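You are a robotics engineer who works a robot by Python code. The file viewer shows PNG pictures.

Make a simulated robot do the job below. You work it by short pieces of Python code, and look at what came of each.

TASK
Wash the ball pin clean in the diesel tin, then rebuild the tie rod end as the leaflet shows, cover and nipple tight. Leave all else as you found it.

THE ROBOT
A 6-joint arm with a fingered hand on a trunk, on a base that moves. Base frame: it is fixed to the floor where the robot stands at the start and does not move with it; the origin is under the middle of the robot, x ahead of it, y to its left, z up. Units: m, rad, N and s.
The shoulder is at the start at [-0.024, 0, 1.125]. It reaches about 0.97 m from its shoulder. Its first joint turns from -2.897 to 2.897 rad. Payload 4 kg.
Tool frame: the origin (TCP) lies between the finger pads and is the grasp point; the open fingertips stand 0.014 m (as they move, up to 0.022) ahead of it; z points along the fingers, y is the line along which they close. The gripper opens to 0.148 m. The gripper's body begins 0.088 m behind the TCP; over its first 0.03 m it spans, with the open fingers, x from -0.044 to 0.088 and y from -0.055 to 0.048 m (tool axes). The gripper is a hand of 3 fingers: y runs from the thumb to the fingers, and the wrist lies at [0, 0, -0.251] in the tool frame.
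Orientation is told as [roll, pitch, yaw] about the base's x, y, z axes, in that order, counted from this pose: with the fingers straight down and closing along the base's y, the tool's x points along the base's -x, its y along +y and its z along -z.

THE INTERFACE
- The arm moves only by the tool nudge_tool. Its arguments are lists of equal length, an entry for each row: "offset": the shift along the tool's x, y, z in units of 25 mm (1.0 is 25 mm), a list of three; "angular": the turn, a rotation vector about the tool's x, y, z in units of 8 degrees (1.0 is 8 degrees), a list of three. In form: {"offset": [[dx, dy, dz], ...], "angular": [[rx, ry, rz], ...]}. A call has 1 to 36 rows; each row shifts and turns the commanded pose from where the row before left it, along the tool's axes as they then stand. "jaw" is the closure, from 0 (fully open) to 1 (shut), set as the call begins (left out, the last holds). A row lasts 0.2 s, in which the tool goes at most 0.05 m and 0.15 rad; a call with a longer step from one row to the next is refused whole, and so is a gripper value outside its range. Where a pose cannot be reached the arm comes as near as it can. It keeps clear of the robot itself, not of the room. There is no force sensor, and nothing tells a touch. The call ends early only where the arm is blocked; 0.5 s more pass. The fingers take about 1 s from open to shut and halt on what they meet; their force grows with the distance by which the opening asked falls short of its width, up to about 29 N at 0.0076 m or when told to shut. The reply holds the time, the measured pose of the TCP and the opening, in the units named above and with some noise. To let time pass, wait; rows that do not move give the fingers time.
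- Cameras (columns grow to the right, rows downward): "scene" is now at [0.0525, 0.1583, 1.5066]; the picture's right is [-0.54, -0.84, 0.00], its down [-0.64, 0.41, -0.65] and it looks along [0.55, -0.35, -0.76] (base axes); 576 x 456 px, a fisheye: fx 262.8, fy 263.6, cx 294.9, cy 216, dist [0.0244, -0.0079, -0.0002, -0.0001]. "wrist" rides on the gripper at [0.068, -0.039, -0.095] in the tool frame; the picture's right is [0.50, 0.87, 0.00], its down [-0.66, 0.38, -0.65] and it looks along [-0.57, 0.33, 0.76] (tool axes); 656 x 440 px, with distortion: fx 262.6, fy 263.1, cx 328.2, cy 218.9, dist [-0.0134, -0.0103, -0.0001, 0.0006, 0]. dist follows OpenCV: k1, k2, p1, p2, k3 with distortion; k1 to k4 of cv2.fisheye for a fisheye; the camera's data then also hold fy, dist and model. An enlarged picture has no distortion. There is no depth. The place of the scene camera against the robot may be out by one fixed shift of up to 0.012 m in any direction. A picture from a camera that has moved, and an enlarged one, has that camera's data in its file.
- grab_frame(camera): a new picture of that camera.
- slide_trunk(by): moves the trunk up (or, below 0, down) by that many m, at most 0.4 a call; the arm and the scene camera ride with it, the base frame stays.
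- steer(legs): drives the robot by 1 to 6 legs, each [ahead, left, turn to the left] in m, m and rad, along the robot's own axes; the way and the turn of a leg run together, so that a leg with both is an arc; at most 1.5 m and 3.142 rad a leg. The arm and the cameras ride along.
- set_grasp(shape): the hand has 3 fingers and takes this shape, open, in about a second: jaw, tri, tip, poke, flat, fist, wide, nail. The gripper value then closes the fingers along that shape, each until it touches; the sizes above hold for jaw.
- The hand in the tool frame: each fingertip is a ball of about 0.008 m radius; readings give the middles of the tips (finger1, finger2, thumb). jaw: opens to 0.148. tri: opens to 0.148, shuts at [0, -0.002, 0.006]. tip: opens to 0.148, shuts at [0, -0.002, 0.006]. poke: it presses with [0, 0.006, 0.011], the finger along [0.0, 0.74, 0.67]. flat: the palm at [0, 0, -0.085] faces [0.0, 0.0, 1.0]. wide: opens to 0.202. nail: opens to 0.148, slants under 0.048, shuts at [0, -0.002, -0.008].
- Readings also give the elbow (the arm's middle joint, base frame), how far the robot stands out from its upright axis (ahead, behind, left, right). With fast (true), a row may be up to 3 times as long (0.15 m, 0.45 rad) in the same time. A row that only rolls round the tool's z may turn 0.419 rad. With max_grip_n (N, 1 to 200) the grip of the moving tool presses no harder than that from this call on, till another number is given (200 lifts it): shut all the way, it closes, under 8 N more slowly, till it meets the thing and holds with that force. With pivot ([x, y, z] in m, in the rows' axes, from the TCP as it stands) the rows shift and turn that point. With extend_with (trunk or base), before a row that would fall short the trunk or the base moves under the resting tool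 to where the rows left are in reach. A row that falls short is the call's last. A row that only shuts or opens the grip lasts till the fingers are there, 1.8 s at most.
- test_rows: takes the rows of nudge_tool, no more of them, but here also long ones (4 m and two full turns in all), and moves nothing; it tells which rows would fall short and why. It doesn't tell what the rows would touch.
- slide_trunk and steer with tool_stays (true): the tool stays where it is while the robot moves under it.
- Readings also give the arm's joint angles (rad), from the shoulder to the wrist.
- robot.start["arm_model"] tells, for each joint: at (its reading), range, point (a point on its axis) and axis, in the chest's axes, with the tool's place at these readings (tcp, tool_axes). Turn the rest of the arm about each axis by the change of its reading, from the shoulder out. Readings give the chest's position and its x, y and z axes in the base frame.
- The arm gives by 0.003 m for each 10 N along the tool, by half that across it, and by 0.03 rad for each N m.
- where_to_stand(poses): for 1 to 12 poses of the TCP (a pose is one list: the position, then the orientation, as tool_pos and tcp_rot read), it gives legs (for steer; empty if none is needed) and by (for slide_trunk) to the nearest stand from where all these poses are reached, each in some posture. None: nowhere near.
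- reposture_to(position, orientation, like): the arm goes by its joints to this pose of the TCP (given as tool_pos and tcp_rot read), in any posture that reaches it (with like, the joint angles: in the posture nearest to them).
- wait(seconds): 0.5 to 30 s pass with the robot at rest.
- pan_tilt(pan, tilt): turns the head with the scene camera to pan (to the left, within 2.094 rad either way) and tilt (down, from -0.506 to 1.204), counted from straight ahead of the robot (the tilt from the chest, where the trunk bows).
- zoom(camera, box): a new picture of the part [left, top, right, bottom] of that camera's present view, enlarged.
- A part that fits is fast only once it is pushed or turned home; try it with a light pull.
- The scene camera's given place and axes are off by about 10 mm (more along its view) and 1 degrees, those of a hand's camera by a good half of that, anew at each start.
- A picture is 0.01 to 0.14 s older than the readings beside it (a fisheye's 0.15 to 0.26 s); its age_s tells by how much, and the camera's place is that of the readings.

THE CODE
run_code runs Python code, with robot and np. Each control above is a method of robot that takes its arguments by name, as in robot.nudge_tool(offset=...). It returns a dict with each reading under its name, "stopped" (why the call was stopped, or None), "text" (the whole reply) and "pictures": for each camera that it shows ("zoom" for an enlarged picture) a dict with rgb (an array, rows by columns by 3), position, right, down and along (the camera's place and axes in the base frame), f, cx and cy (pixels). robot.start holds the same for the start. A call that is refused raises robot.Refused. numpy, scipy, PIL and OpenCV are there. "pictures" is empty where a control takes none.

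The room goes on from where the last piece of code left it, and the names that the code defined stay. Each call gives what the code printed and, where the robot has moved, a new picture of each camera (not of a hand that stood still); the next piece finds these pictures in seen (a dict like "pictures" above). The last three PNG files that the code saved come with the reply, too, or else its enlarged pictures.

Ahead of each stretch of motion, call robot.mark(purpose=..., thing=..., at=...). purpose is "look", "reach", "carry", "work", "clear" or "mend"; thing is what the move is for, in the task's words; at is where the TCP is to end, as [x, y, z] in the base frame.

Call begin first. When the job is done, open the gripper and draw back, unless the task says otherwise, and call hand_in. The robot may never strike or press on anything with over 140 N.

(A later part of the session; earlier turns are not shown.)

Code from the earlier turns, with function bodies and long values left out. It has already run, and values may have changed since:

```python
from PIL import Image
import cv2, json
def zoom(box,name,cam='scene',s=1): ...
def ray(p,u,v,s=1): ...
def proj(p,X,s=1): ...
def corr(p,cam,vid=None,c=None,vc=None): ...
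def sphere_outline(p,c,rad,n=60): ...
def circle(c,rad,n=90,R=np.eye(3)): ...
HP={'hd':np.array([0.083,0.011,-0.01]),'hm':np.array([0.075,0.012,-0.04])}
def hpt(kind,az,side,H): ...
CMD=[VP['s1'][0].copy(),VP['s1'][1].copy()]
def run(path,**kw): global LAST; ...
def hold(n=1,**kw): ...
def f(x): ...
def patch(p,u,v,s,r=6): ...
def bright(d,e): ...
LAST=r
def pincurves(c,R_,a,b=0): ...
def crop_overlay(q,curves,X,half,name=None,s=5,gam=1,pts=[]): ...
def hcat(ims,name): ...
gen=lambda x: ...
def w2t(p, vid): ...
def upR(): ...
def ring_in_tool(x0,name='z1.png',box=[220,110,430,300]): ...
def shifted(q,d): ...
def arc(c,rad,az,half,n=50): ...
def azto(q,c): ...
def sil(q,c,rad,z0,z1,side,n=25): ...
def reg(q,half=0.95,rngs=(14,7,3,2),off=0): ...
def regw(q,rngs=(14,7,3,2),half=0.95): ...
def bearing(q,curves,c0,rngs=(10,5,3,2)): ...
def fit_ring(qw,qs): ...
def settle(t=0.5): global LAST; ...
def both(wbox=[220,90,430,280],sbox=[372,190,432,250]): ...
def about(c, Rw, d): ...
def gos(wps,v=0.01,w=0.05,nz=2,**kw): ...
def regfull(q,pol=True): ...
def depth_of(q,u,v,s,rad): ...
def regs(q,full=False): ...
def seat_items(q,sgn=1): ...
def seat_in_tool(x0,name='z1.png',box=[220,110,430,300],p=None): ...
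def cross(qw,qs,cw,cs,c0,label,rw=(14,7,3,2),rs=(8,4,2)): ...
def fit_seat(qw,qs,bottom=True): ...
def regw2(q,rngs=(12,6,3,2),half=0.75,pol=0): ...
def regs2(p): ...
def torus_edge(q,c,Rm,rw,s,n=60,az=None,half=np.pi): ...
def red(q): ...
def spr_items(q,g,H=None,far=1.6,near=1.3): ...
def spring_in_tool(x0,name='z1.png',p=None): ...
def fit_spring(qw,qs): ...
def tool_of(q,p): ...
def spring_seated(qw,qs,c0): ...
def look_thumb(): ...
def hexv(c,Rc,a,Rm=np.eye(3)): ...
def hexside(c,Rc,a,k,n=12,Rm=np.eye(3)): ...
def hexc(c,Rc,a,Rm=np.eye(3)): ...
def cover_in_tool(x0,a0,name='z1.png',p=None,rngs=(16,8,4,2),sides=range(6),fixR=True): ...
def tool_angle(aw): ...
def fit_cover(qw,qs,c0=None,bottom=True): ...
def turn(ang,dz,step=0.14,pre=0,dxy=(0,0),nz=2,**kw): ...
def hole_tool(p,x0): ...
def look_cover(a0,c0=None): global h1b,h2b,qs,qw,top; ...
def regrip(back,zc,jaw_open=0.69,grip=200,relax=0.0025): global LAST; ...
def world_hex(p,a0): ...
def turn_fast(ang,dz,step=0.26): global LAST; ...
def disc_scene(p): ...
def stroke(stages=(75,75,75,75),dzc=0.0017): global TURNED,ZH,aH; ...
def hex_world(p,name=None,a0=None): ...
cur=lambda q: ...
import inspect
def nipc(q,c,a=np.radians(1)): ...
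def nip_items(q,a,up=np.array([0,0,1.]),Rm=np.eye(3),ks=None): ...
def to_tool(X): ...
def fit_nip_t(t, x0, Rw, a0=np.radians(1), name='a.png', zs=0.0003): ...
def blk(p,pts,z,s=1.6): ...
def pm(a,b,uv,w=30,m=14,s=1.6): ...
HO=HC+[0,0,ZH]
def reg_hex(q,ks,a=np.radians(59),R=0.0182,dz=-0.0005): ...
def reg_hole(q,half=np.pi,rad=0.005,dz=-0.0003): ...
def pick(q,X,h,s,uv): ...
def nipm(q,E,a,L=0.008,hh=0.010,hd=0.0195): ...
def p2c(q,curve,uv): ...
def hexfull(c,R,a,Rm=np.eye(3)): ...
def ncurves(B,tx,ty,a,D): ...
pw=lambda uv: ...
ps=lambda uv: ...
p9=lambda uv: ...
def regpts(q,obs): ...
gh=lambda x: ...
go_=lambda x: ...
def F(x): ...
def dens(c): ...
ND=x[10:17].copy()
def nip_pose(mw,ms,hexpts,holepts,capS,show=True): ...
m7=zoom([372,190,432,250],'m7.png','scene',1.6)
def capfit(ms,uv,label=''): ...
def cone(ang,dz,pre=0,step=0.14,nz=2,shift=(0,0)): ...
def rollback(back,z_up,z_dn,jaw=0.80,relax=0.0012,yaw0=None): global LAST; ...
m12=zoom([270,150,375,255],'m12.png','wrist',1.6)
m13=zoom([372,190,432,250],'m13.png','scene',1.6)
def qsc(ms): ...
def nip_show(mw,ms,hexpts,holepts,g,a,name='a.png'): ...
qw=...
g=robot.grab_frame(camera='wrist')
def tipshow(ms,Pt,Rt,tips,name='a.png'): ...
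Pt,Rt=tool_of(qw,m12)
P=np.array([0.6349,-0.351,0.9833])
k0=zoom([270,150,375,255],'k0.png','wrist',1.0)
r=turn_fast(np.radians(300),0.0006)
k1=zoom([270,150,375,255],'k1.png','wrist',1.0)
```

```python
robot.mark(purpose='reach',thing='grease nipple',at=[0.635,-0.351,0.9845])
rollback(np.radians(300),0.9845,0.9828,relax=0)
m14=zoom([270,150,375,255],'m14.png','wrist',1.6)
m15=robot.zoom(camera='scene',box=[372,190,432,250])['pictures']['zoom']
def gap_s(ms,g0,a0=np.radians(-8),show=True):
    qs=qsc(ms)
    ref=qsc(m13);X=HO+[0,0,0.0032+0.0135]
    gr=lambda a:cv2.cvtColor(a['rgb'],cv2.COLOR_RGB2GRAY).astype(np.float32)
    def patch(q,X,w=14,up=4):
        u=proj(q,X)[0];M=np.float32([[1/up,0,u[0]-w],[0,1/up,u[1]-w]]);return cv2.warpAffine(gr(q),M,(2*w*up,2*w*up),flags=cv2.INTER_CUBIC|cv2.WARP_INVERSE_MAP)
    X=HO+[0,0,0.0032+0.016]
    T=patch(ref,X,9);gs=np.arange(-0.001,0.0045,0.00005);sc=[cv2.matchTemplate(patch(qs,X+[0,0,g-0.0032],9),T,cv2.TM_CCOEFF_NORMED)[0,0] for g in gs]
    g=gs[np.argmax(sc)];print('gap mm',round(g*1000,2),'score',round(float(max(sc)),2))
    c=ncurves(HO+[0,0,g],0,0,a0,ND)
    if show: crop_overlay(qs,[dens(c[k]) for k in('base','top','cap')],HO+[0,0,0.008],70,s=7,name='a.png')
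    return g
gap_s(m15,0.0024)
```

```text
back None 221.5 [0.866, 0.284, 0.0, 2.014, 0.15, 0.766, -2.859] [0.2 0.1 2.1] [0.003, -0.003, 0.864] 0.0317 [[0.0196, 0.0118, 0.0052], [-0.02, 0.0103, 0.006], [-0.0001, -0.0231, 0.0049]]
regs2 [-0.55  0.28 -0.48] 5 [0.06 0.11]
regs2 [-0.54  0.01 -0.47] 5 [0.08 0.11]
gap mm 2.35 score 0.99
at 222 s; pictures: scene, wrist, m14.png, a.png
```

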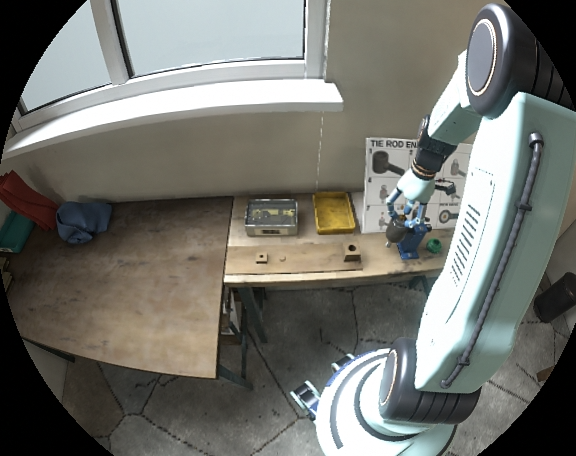

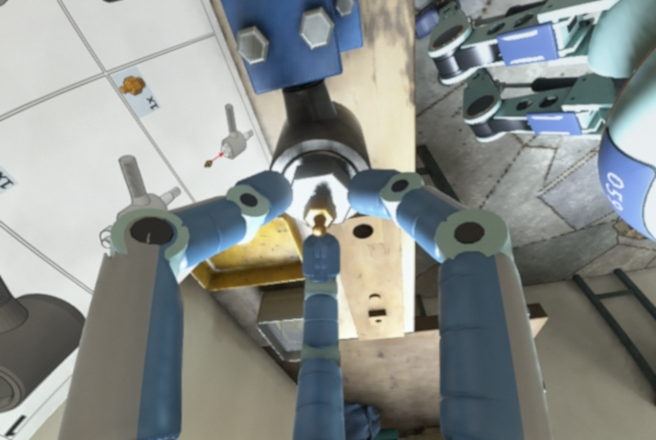

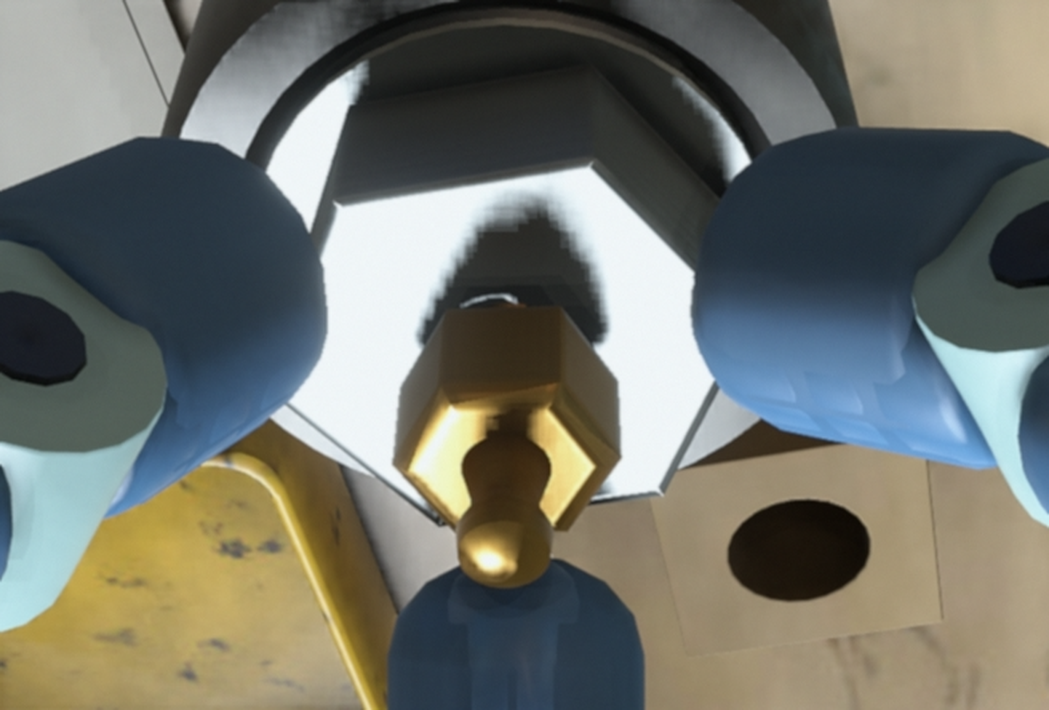

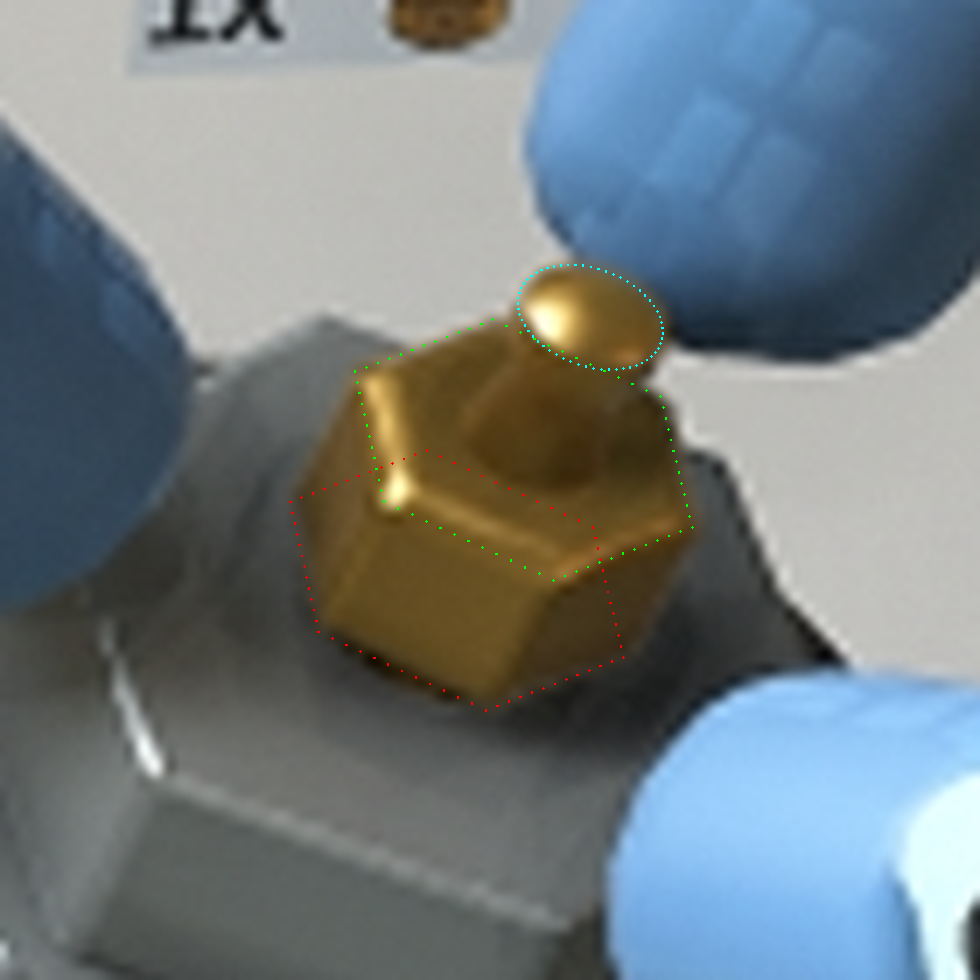

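```python
def nstroke(ang=300,force=12,dz=0.0003):
    robot.mark(purpose='work',thing='grease nipple',at=[0.635,-0.351,0.984])
    r=hold(1,jaw=1.0,max_grip_n=force);print(r['fingertips'])
    k0=robot.zoom(camera='wrist',box=[270,150,375,255])['pictures']['zoom']
    r=turn_fast(np.radians(ang),dz)
    k1=robot.zoom(camera='wrist',box=[270,150,375,255])['pictures']['zoom']
    hcat([Image.fromarray(p['rgb']) for p in (k0,k1)],'b.png')
    f=np.array(r['fingertips']);lag=np.degrees(np.arctan2(f[:,1],f[:,0]))-[30,150,-90];print('finger lag',lag.round(1));return lag
lag=nstroke()
if abs(lag.mean())<6:
    robot.mark(purpose='reach',thing='grease nipple',at=[0.635,-0.351,0.9845])
    rollback(np.radians(300),0.9845,0.9828,relax=0)
    m16=zoom([270,150,375,255],'m16.png','wrist',1.6)
    m17=robot.zoom(camera='scene',box=[372,190,432,250])['pictures']['zoom']
    gap_s(m17,0.0015)
```

```text
t 223.8 stopped None cmd [ 0.6349 -0.351   0.9828] [0.    0.    0.863] err mm [ 0.1 -0.3  2. ] mrad [ 5.  2. -2.] gap 0.0156 q [0.867, 0.283, 0.0, 2.016, 0.15, 0.764, -2.857]
[[0.0102, 0.0058, 0.0044], [-0.011, 0.0059, 0.0046], [0.0001, -0.0121, 0.0051]]
t 228.5 None err [0.3 0.1 1.9] mrad [ 2.  2. -2.] gap 0.0155 q7 2.382 [[0.0108, 0.0054, 0.0039], [-0.011, 0.0059, 0.0046], [-0.0002, -0.0133, 0.0052]]
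finger lag [-3.4  1.8 -0.9]
back None 232.9 [0.862, 0.281, 0.0, 2.014, 0.147, 0.77, -2.855] [0.3 2.1 2.9] [0.005, 0.0, 0.865] 0.0297 [[0.0189, 0.0107, 0.0057], [-0.0192, 0.0107, 0.0049], [-0.0001, -0.0221, 0.0062]]
regs2 [-0.55  0.19 -0.48] 5 [0.06 0.11]
regs2 [-0.54  0.01 -0.47] 5 [0.08 0.11]
gap mm 1.5 score 0.99
at 233 s; pictures: scene, wrist, b.png, m16.png, a.png
```

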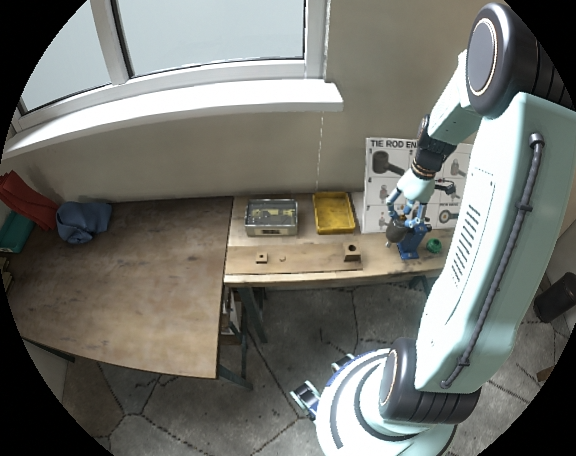

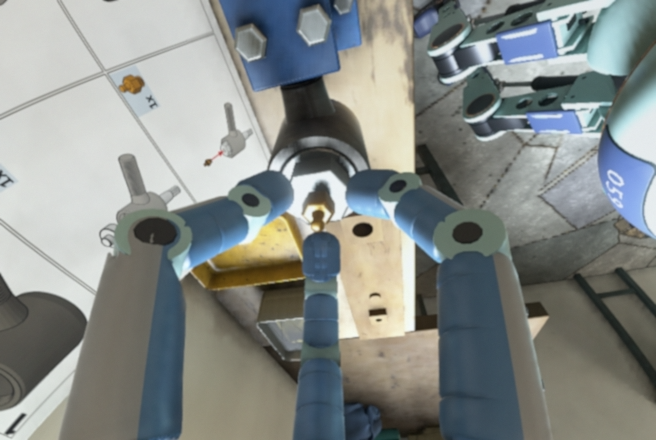

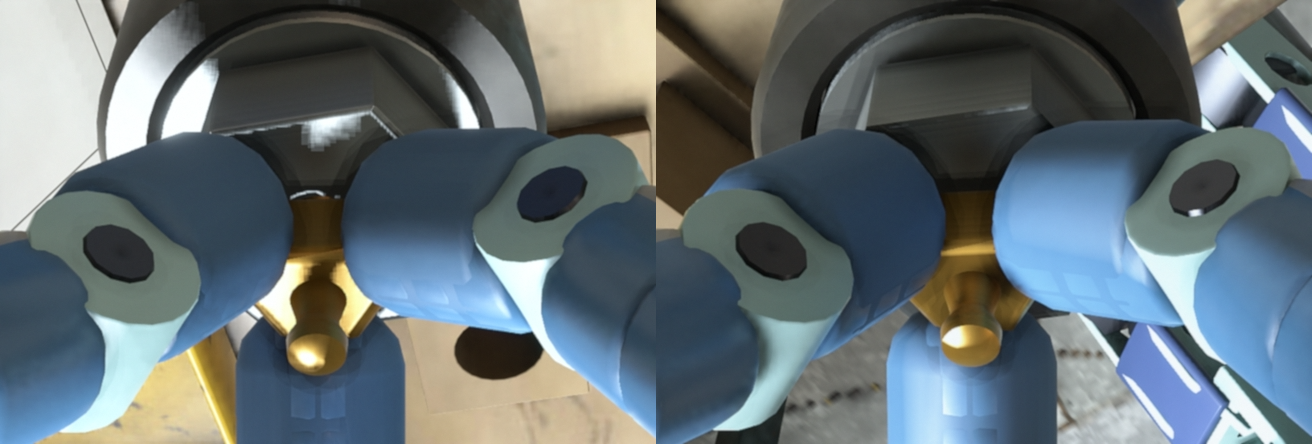

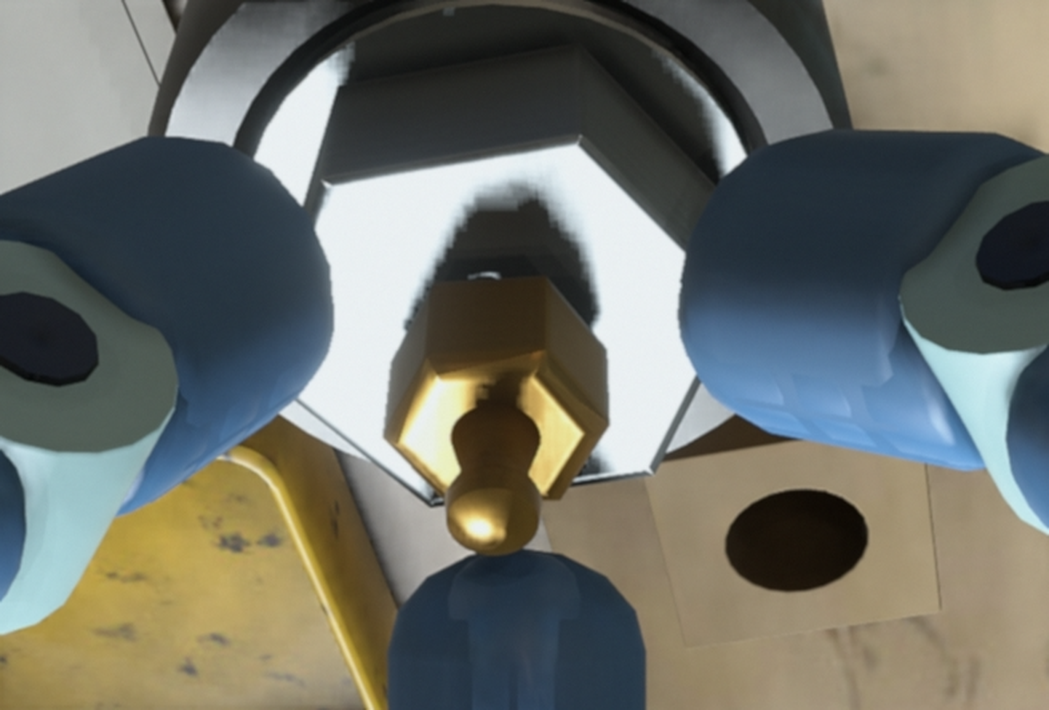

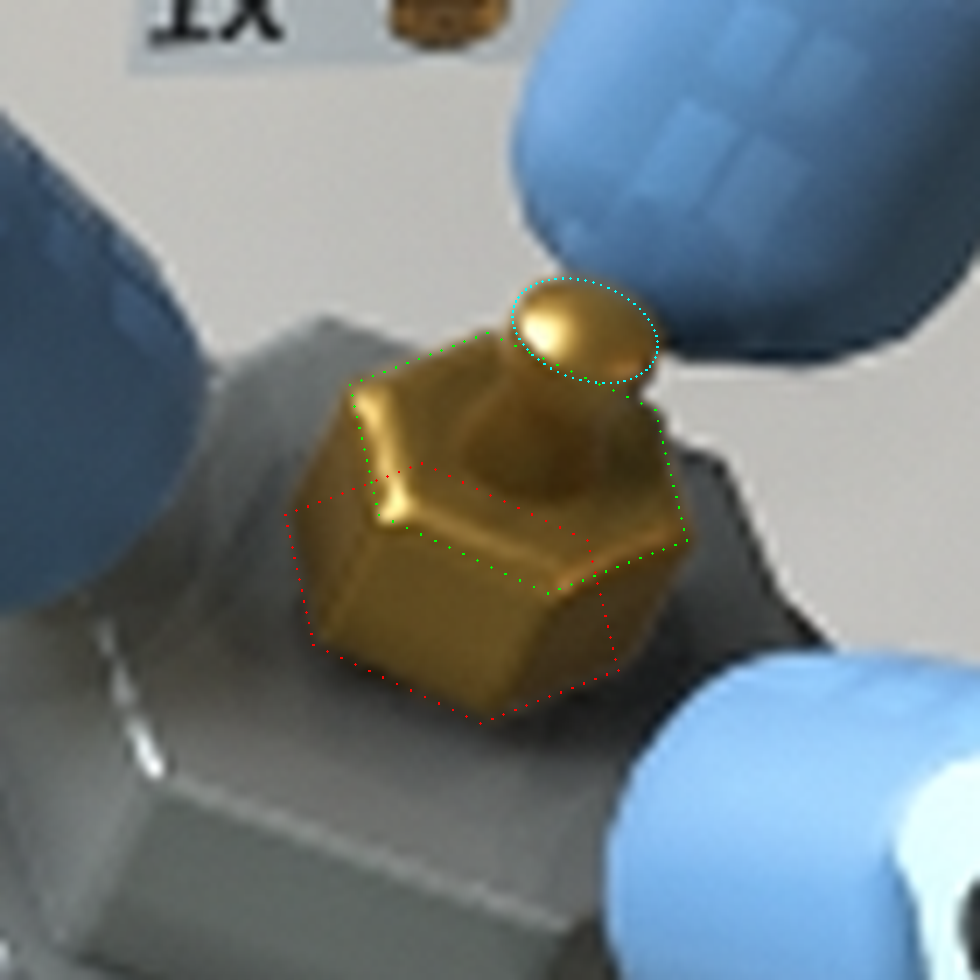

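```python
robot.mark(purpose='work',thing='grease nipple',at=[0.635,-0.351,0.984])
P=np.array([0.635,-0.3513,0.9823])
r=run([(P,CMD[1].copy())]*5,jaw=1.0,max_grip_n=14);print(r['fingertips'])
k0=robot.zoom(camera='wrist',box=[270,150,375,255])['pictures']['zoom']
def lagof(r):
    f=np.array(r['fingertips']);lag=np.degrees(np.arctan2(f[:,1],f[:,0]))-[30,150,-90];print('finger lag',lag.round(1));return lag
r=turn_fast(np.radians(200),0.0);lagof(r)
k1=robot.zoom(camera='wrist',box=[270,150,375,255])['pictures']['zoom']
hcat([Image.fromarray(p['rgb']) for p in (k0,k1)],'b.png')
```

```text
t 235.1 stopped None cmd [ 0.635  -0.3513  0.9823] [0.    0.    0.863] err mm [0.5 0.9 2.4] mrad [ 3.  2. -3.] gap 0.0107 q [0.866, 0.283, 0.0, 2.014, 0.148, 0.768, -2.854]
[[0.0097, 0.0069, 0.0053], [-0.0106, 0.0059, 0.0045], [-0.0003, -0.0131, 0.0058]]
t 238.8 None err [0.7 0.5 2. ] mrad [ 0. -1.  1.] gap 0.0108 q7 0.635 [[0.0097, 0.0069, 0.0053], [-0.0114, 0.0061, 0.0063], [-0.0003, -0.0131, 0.0058]]
finger lag [ 5.4  1.8 -1.3]
at 239 s; pictures: scene, wrist, b.png
```

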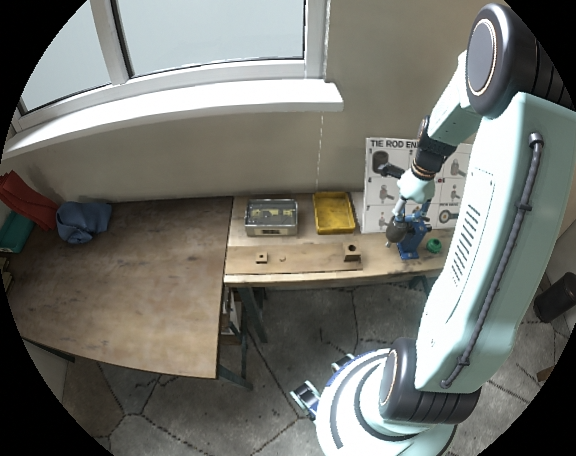

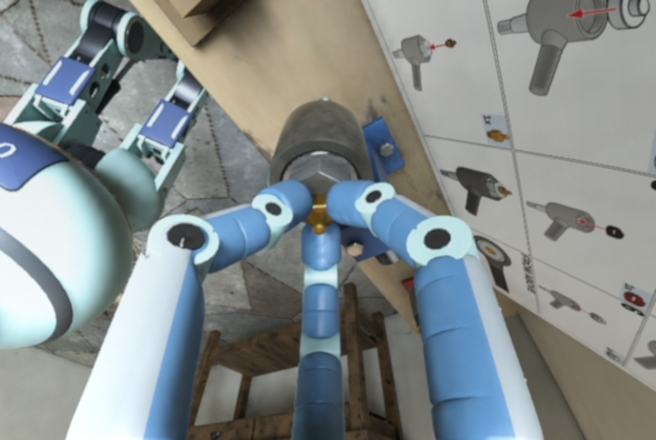

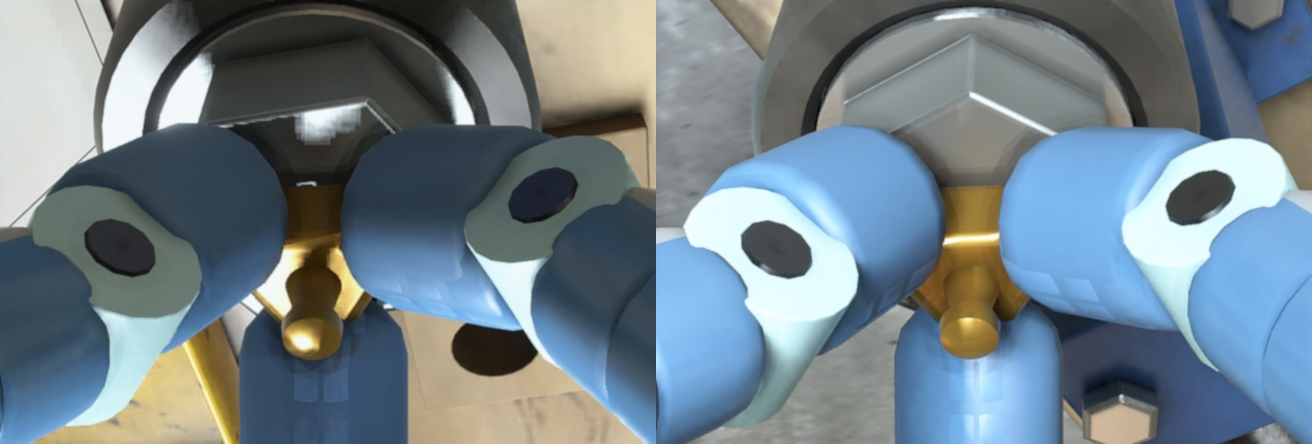

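```python
r=turn_fast(np.radians(100),0.0);lag=lagof(r)
k2=zoom([270,150,375,255],'b.png','wrist',1.0)
if abs(lag.mean())<6:
    robot.mark(purpose='reach',thing='grease nipple',at=[0.635,-0.351,0.9845])
    rollback(np.radians(300),0.9845,0.9822,relax=0)
    m18=zoom([270,150,375,255],'m18.png','wrist',1.6)
    m19=robot.zoom(camera='scene',box=[372,190,432,250])['pictures']['zoom']
    gap_s(m19,0.0007)
```

```text
t 241.1 None err [-0.4  0.7  2.2] mrad [-2. -2. -1.] gap 0.0111 q7 2.384 [[0.0097, 0.0069, 0.0053], [-0.0114, 0.0061, 0.0063], [-0.0003, -0.0131, 0.0058]]
finger lag [ 5.4  1.8 -1.3]
back None 245.7 [0.866, 0.281, 0.0, 2.018, 0.148, 0.764, -2.862] [ 1.4 -1.4  3.7] [0.002, 0.0, 0.87] 0.0297 [[0.0196, 0.0116, 0.0063], [-0.019, 0.011, 0.0062], [0.0, -0.0233, 0.0055]]
regs2 [-0.6   0.2  -0.53] 5 [0.09 0.08]
regs2 [-0.54  0.01 -0.47] 5 [0.08 0.11]
gap mm 0.65 score 0.99
at 246 s; pictures: scene, wrist, b.png, m18.png, a.png
```

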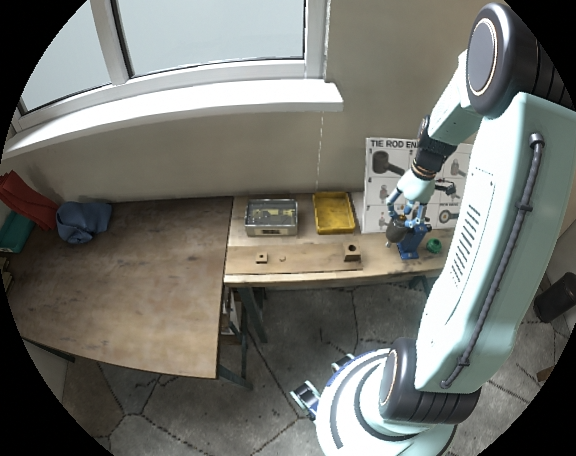

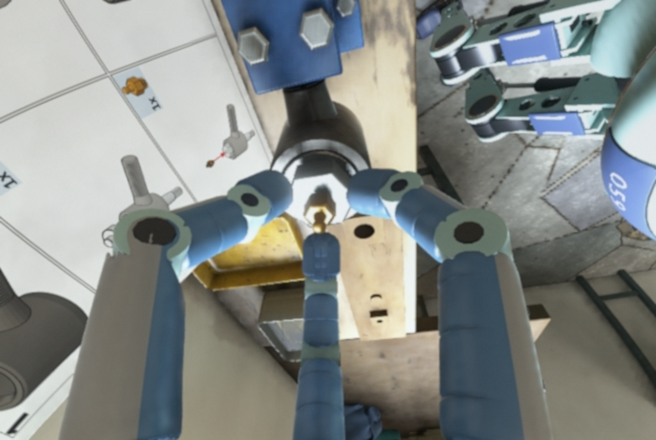

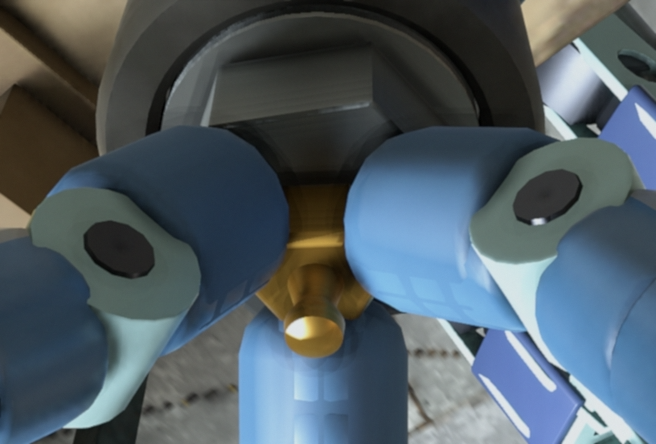

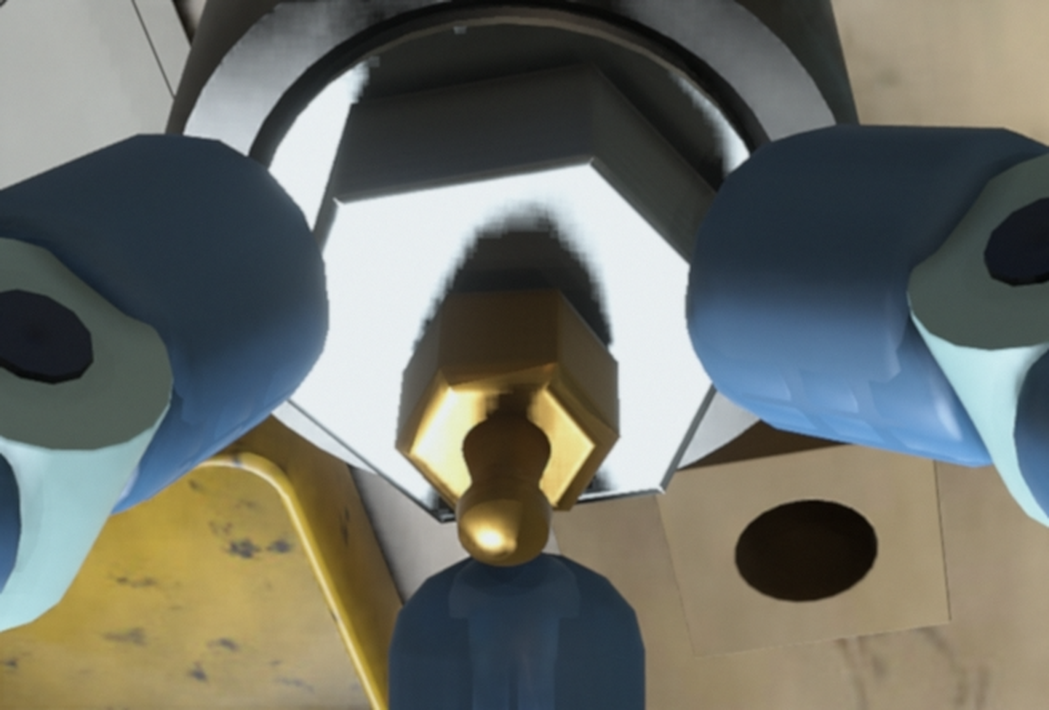

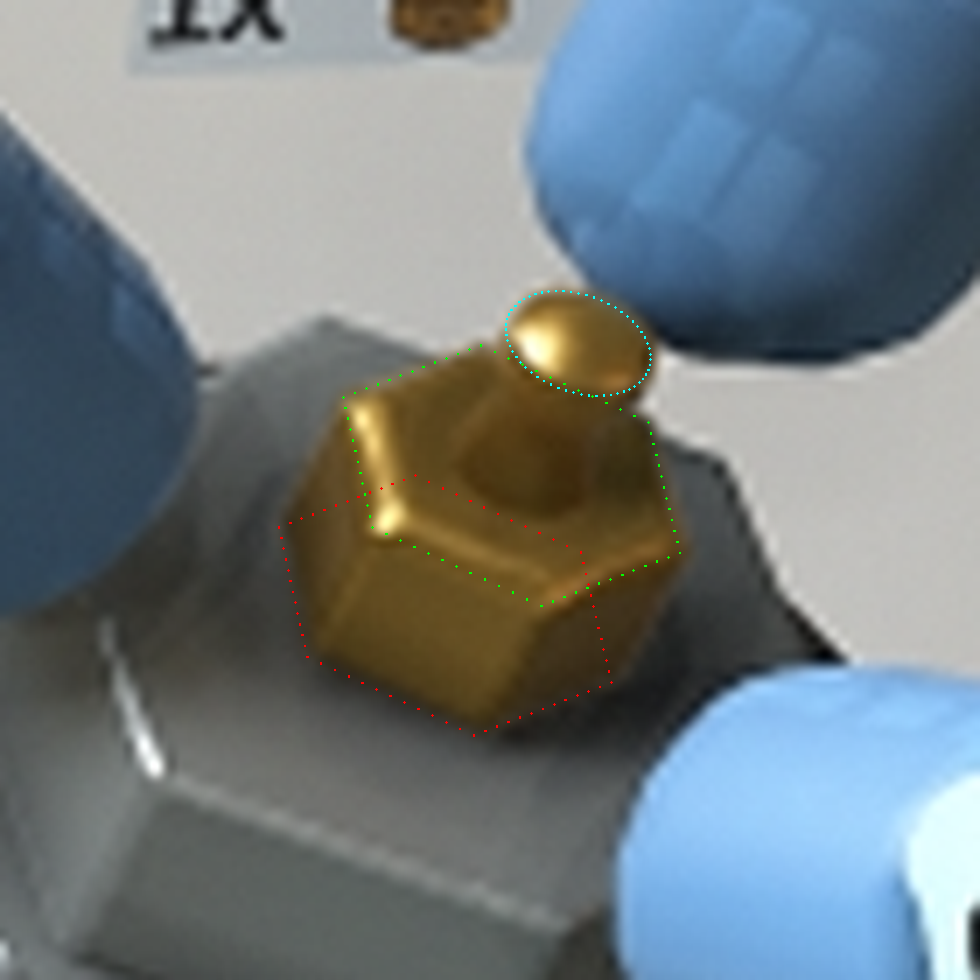

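```python
robot.mark(purpose='work',thing='grease nipple',at=[0.635,-0.351,0.984])
r=hold(1,jaw=1.0,max_grip_n=200);lagof(r);print(r['fingertips'])
k0=robot.zoom(camera='wrist',box=[270,150,375,255])['pictures']['zoom']
r=turn_fast(np.radians(215),0.0003);lagof(r)
k1=robot.zoom(camera='wrist',box=[270,150,375,255])['pictures']['zoom']
hcat([Image.fromarray(p['rgb']) for p in (k0,k1)],'b.png')
```

```text
t 247.0 stopped None cmd [ 0.6349 -0.351   0.9822] [0.    0.    0.863] err mm [ 1.8 -1.4  3.5] mrad [ 1. -1.  4.] gap 0.0097 q [0.866, 0.281, 0.0, 2.018, 0.148, 0.763, -2.859]
finger lag [ 0.6  1.3 -1.8]
[[0.0105, 0.0062, 0.0053], [-0.0117, 0.0064, 0.0064], [-0.0004, -0.0124, 0.0062]]
t 250.9 None err [0.8 0.  3.4] mrad [ 1.  0. -3.] gap 0.0091 q7 0.895 [[0.0105, 0.0062, 0.0053], [-0.0108, 0.0063, 0.0065], [0.0005, -0.0119, 0.0064]]
finger lag [ 0.6 -0.3  2.4]
at 251 s; pictures: scene, wrist, b.png
```

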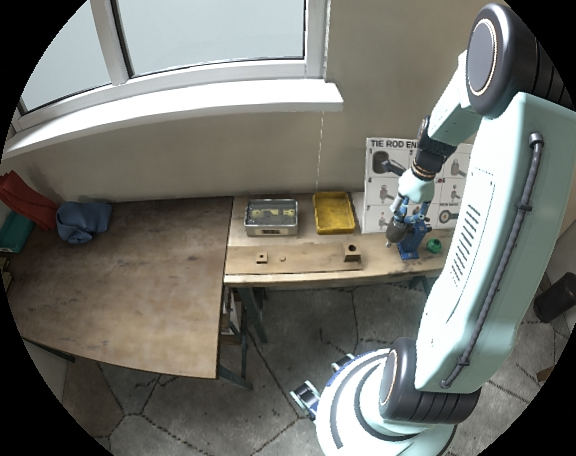

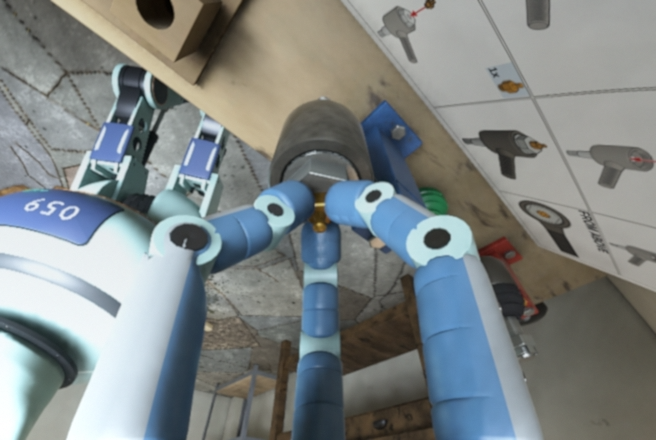

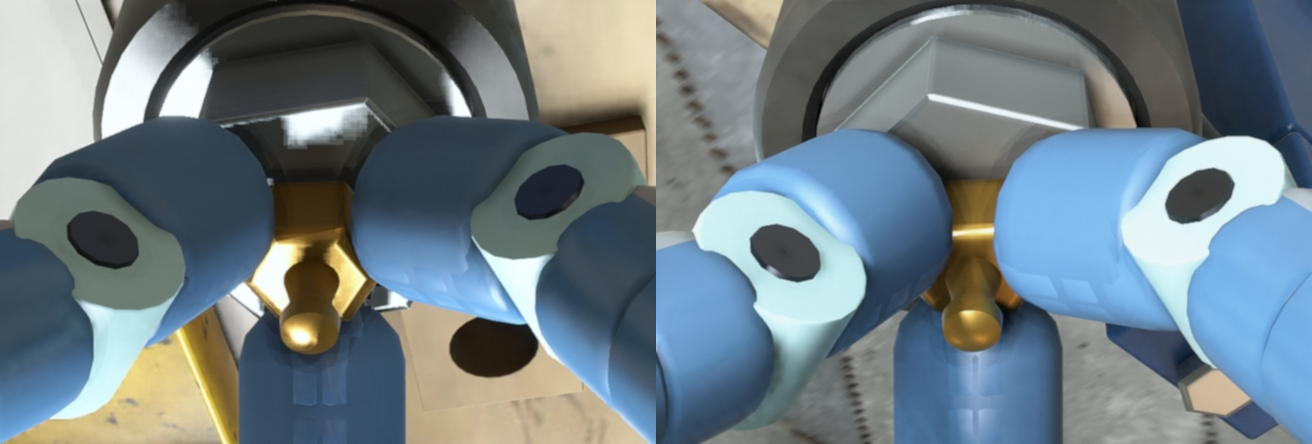

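```python
r=turn(np.radians(45),0.0,step=0.1,nz=1);lagof(r);print(r['fingertips'])
k2=zoom([285,175,360,250],'b.png','wrist',1.6)
```

```text
t 252.9 stopped None cmd [ 0.6349 -0.351   0.9819] [0.    0.    2.608] err mm [0.5 0.2 2.6] mrad [ 5. -4. 11.] gap 0.009 q [0.867, 0.281, 0.0, 2.021, 0.155, 0.759, 1.663]
finger lag [-17.4 -17.9   2.4]
[[0.0121, 0.0027, 0.0043], [-0.0074, 0.0082, 0.0052], [0.0005, -0.0119, 0.0064]]
at 253 s; pictures: scene, wrist, b.png
```

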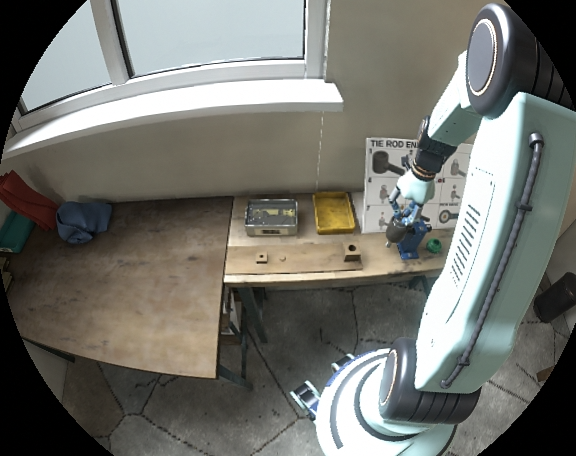

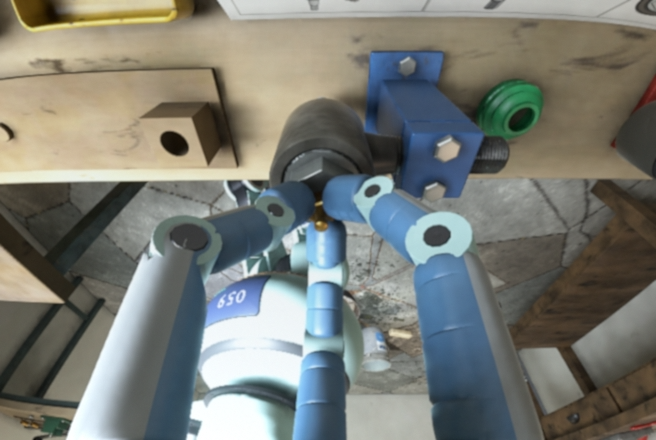

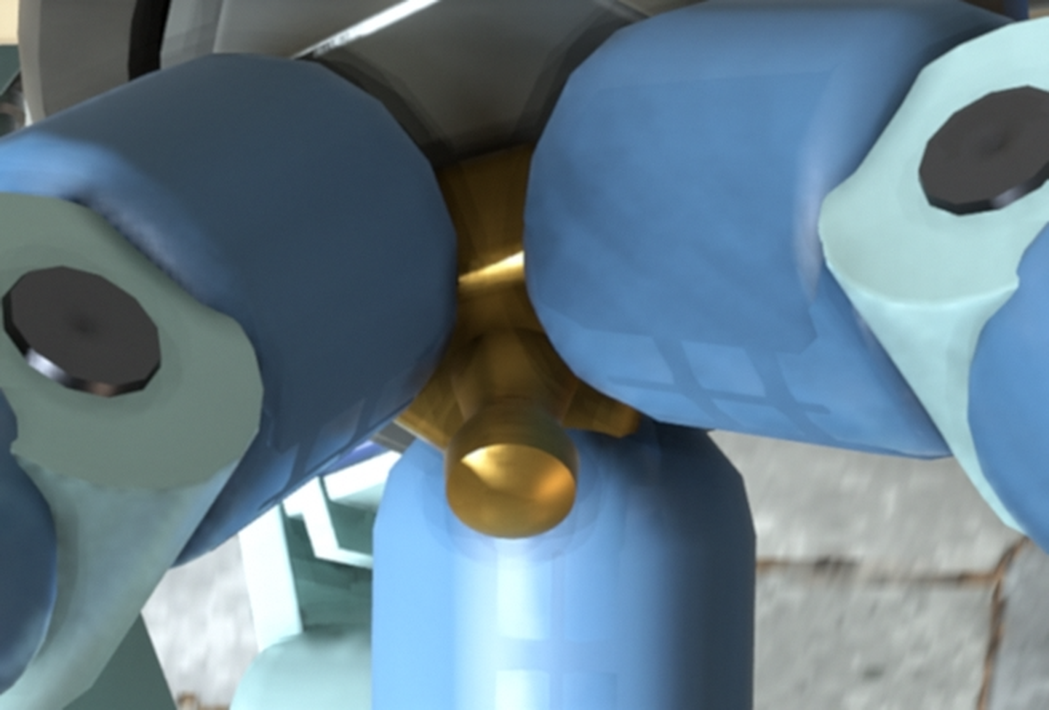

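```python
r=turn(np.radians(16),0.0,step=0.07,nz=1);lagof(r);print(r['fingertips'])
k3=zoom([285,175,360,250],'b.png','wrist',1.6)
def edge_ang(p,a,b,z):
    q=corr(p,'w');X=[]
    for uv in (a,b):
        o,d=ray(q,*uv,1.6);X.append(o+d*(z-o[2])/d[2])
    v=X[1]-X[0];return round(float(np.degrees(np.arctan2(v[1],v[0]))%60),1)
print('before',edge_ang(k2,(440,170),(531,145),HO[2]))
```

```text
t 254.3 stopped None cmd [ 0.6349 -0.351   0.9819] [0.    0.    2.329] err mm [0.9 0.5 3. ] mrad [ 3. -1.  9.] gap 0.009 q [0.866, 0.281, 0.0, 2.018, 0.154, 0.763, 1.946]
finger lag [-27.6 -24.2   2.4]
[[0.0119, 0.0005, 0.0045], [-0.0067, 0.0093, 0.005], [0.0005, -0.0119, 0.0064]]
before 48.6
at 254 s; pictures: scene, wrist, b.png
```

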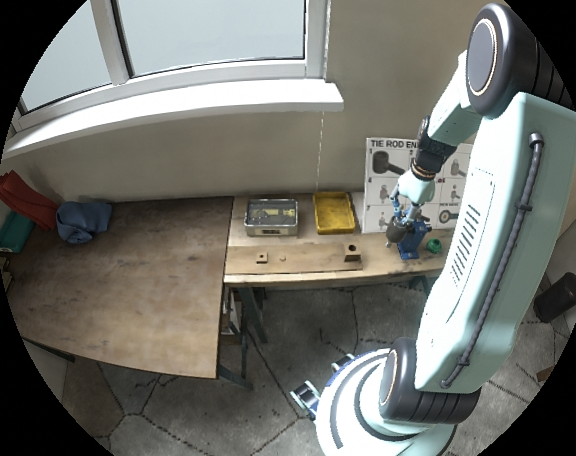

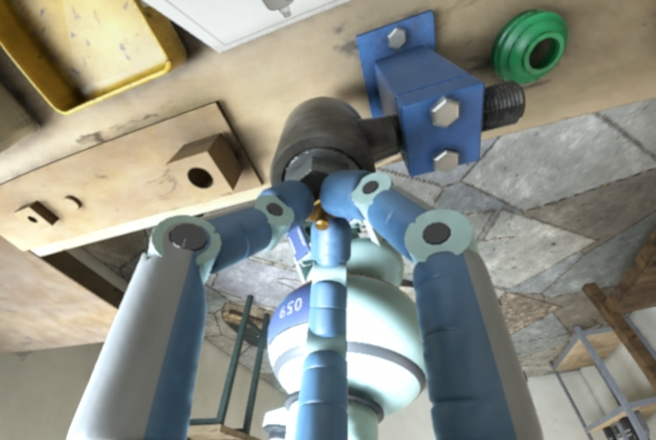

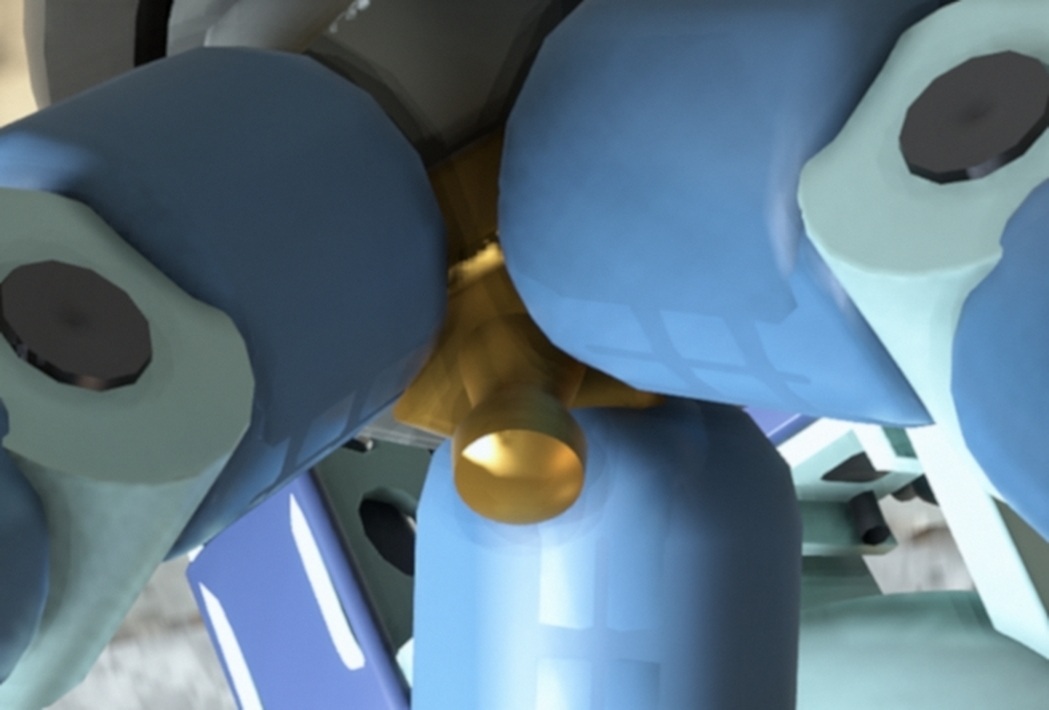

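```python
print('after',edge_ang(k3,(428,172),(503,128),HO[2]))
robot.mark(purpose='clear',thing='grease nipple',at=[0.58,-0.31,1.09])
P0=CMD[0].copy();Ra=CMD[1].copy()
path=[(P0+[0,0,0.001],Ra),(P0+[0,0,0.003],Ra),(P0+[0,0,0.005],Ra),(P0+[0,0,0.012],Ra),(P0+[0,0,0.024],Ra),(P0+[0,0,0.034],Ra),(P0+[0,0,0.034],Ra)]
r=run(path,jaw=0.6);print(r['fingertips'])
m20=zoom([260,120,380,220],'m20.png','wrist',1.6)
m21=zoom([372,190,432,250],'m21.png','scene',1.6)
gap_s(m21,0)
```

```text
after 49.0
t 256.7 stopped None cmd [ 0.6349 -0.351   1.0159] [0.    0.    2.329] err mm [1.2 0.7 0.8] mrad [5. 1. 2.] gap 0.0602 q [0.873, 0.227, 0.0, 1.986, 0.14, 0.85, 1.963]
[[0.0328, 0.0195, 0.0054], [-0.032, 0.0183, 0.0059], [0.0002, -0.0383, 0.0059]]
regs2 [-0.58  0.26 -0.51] 6 [0.05 0.15]
regs2 [-0.54  0.01 -0.47] 5 [0.08 0.11]
gap mm 0.0 score 0.96
at 257 s; pictures: scene, wrist, m20.png, m21.png, a.png
```

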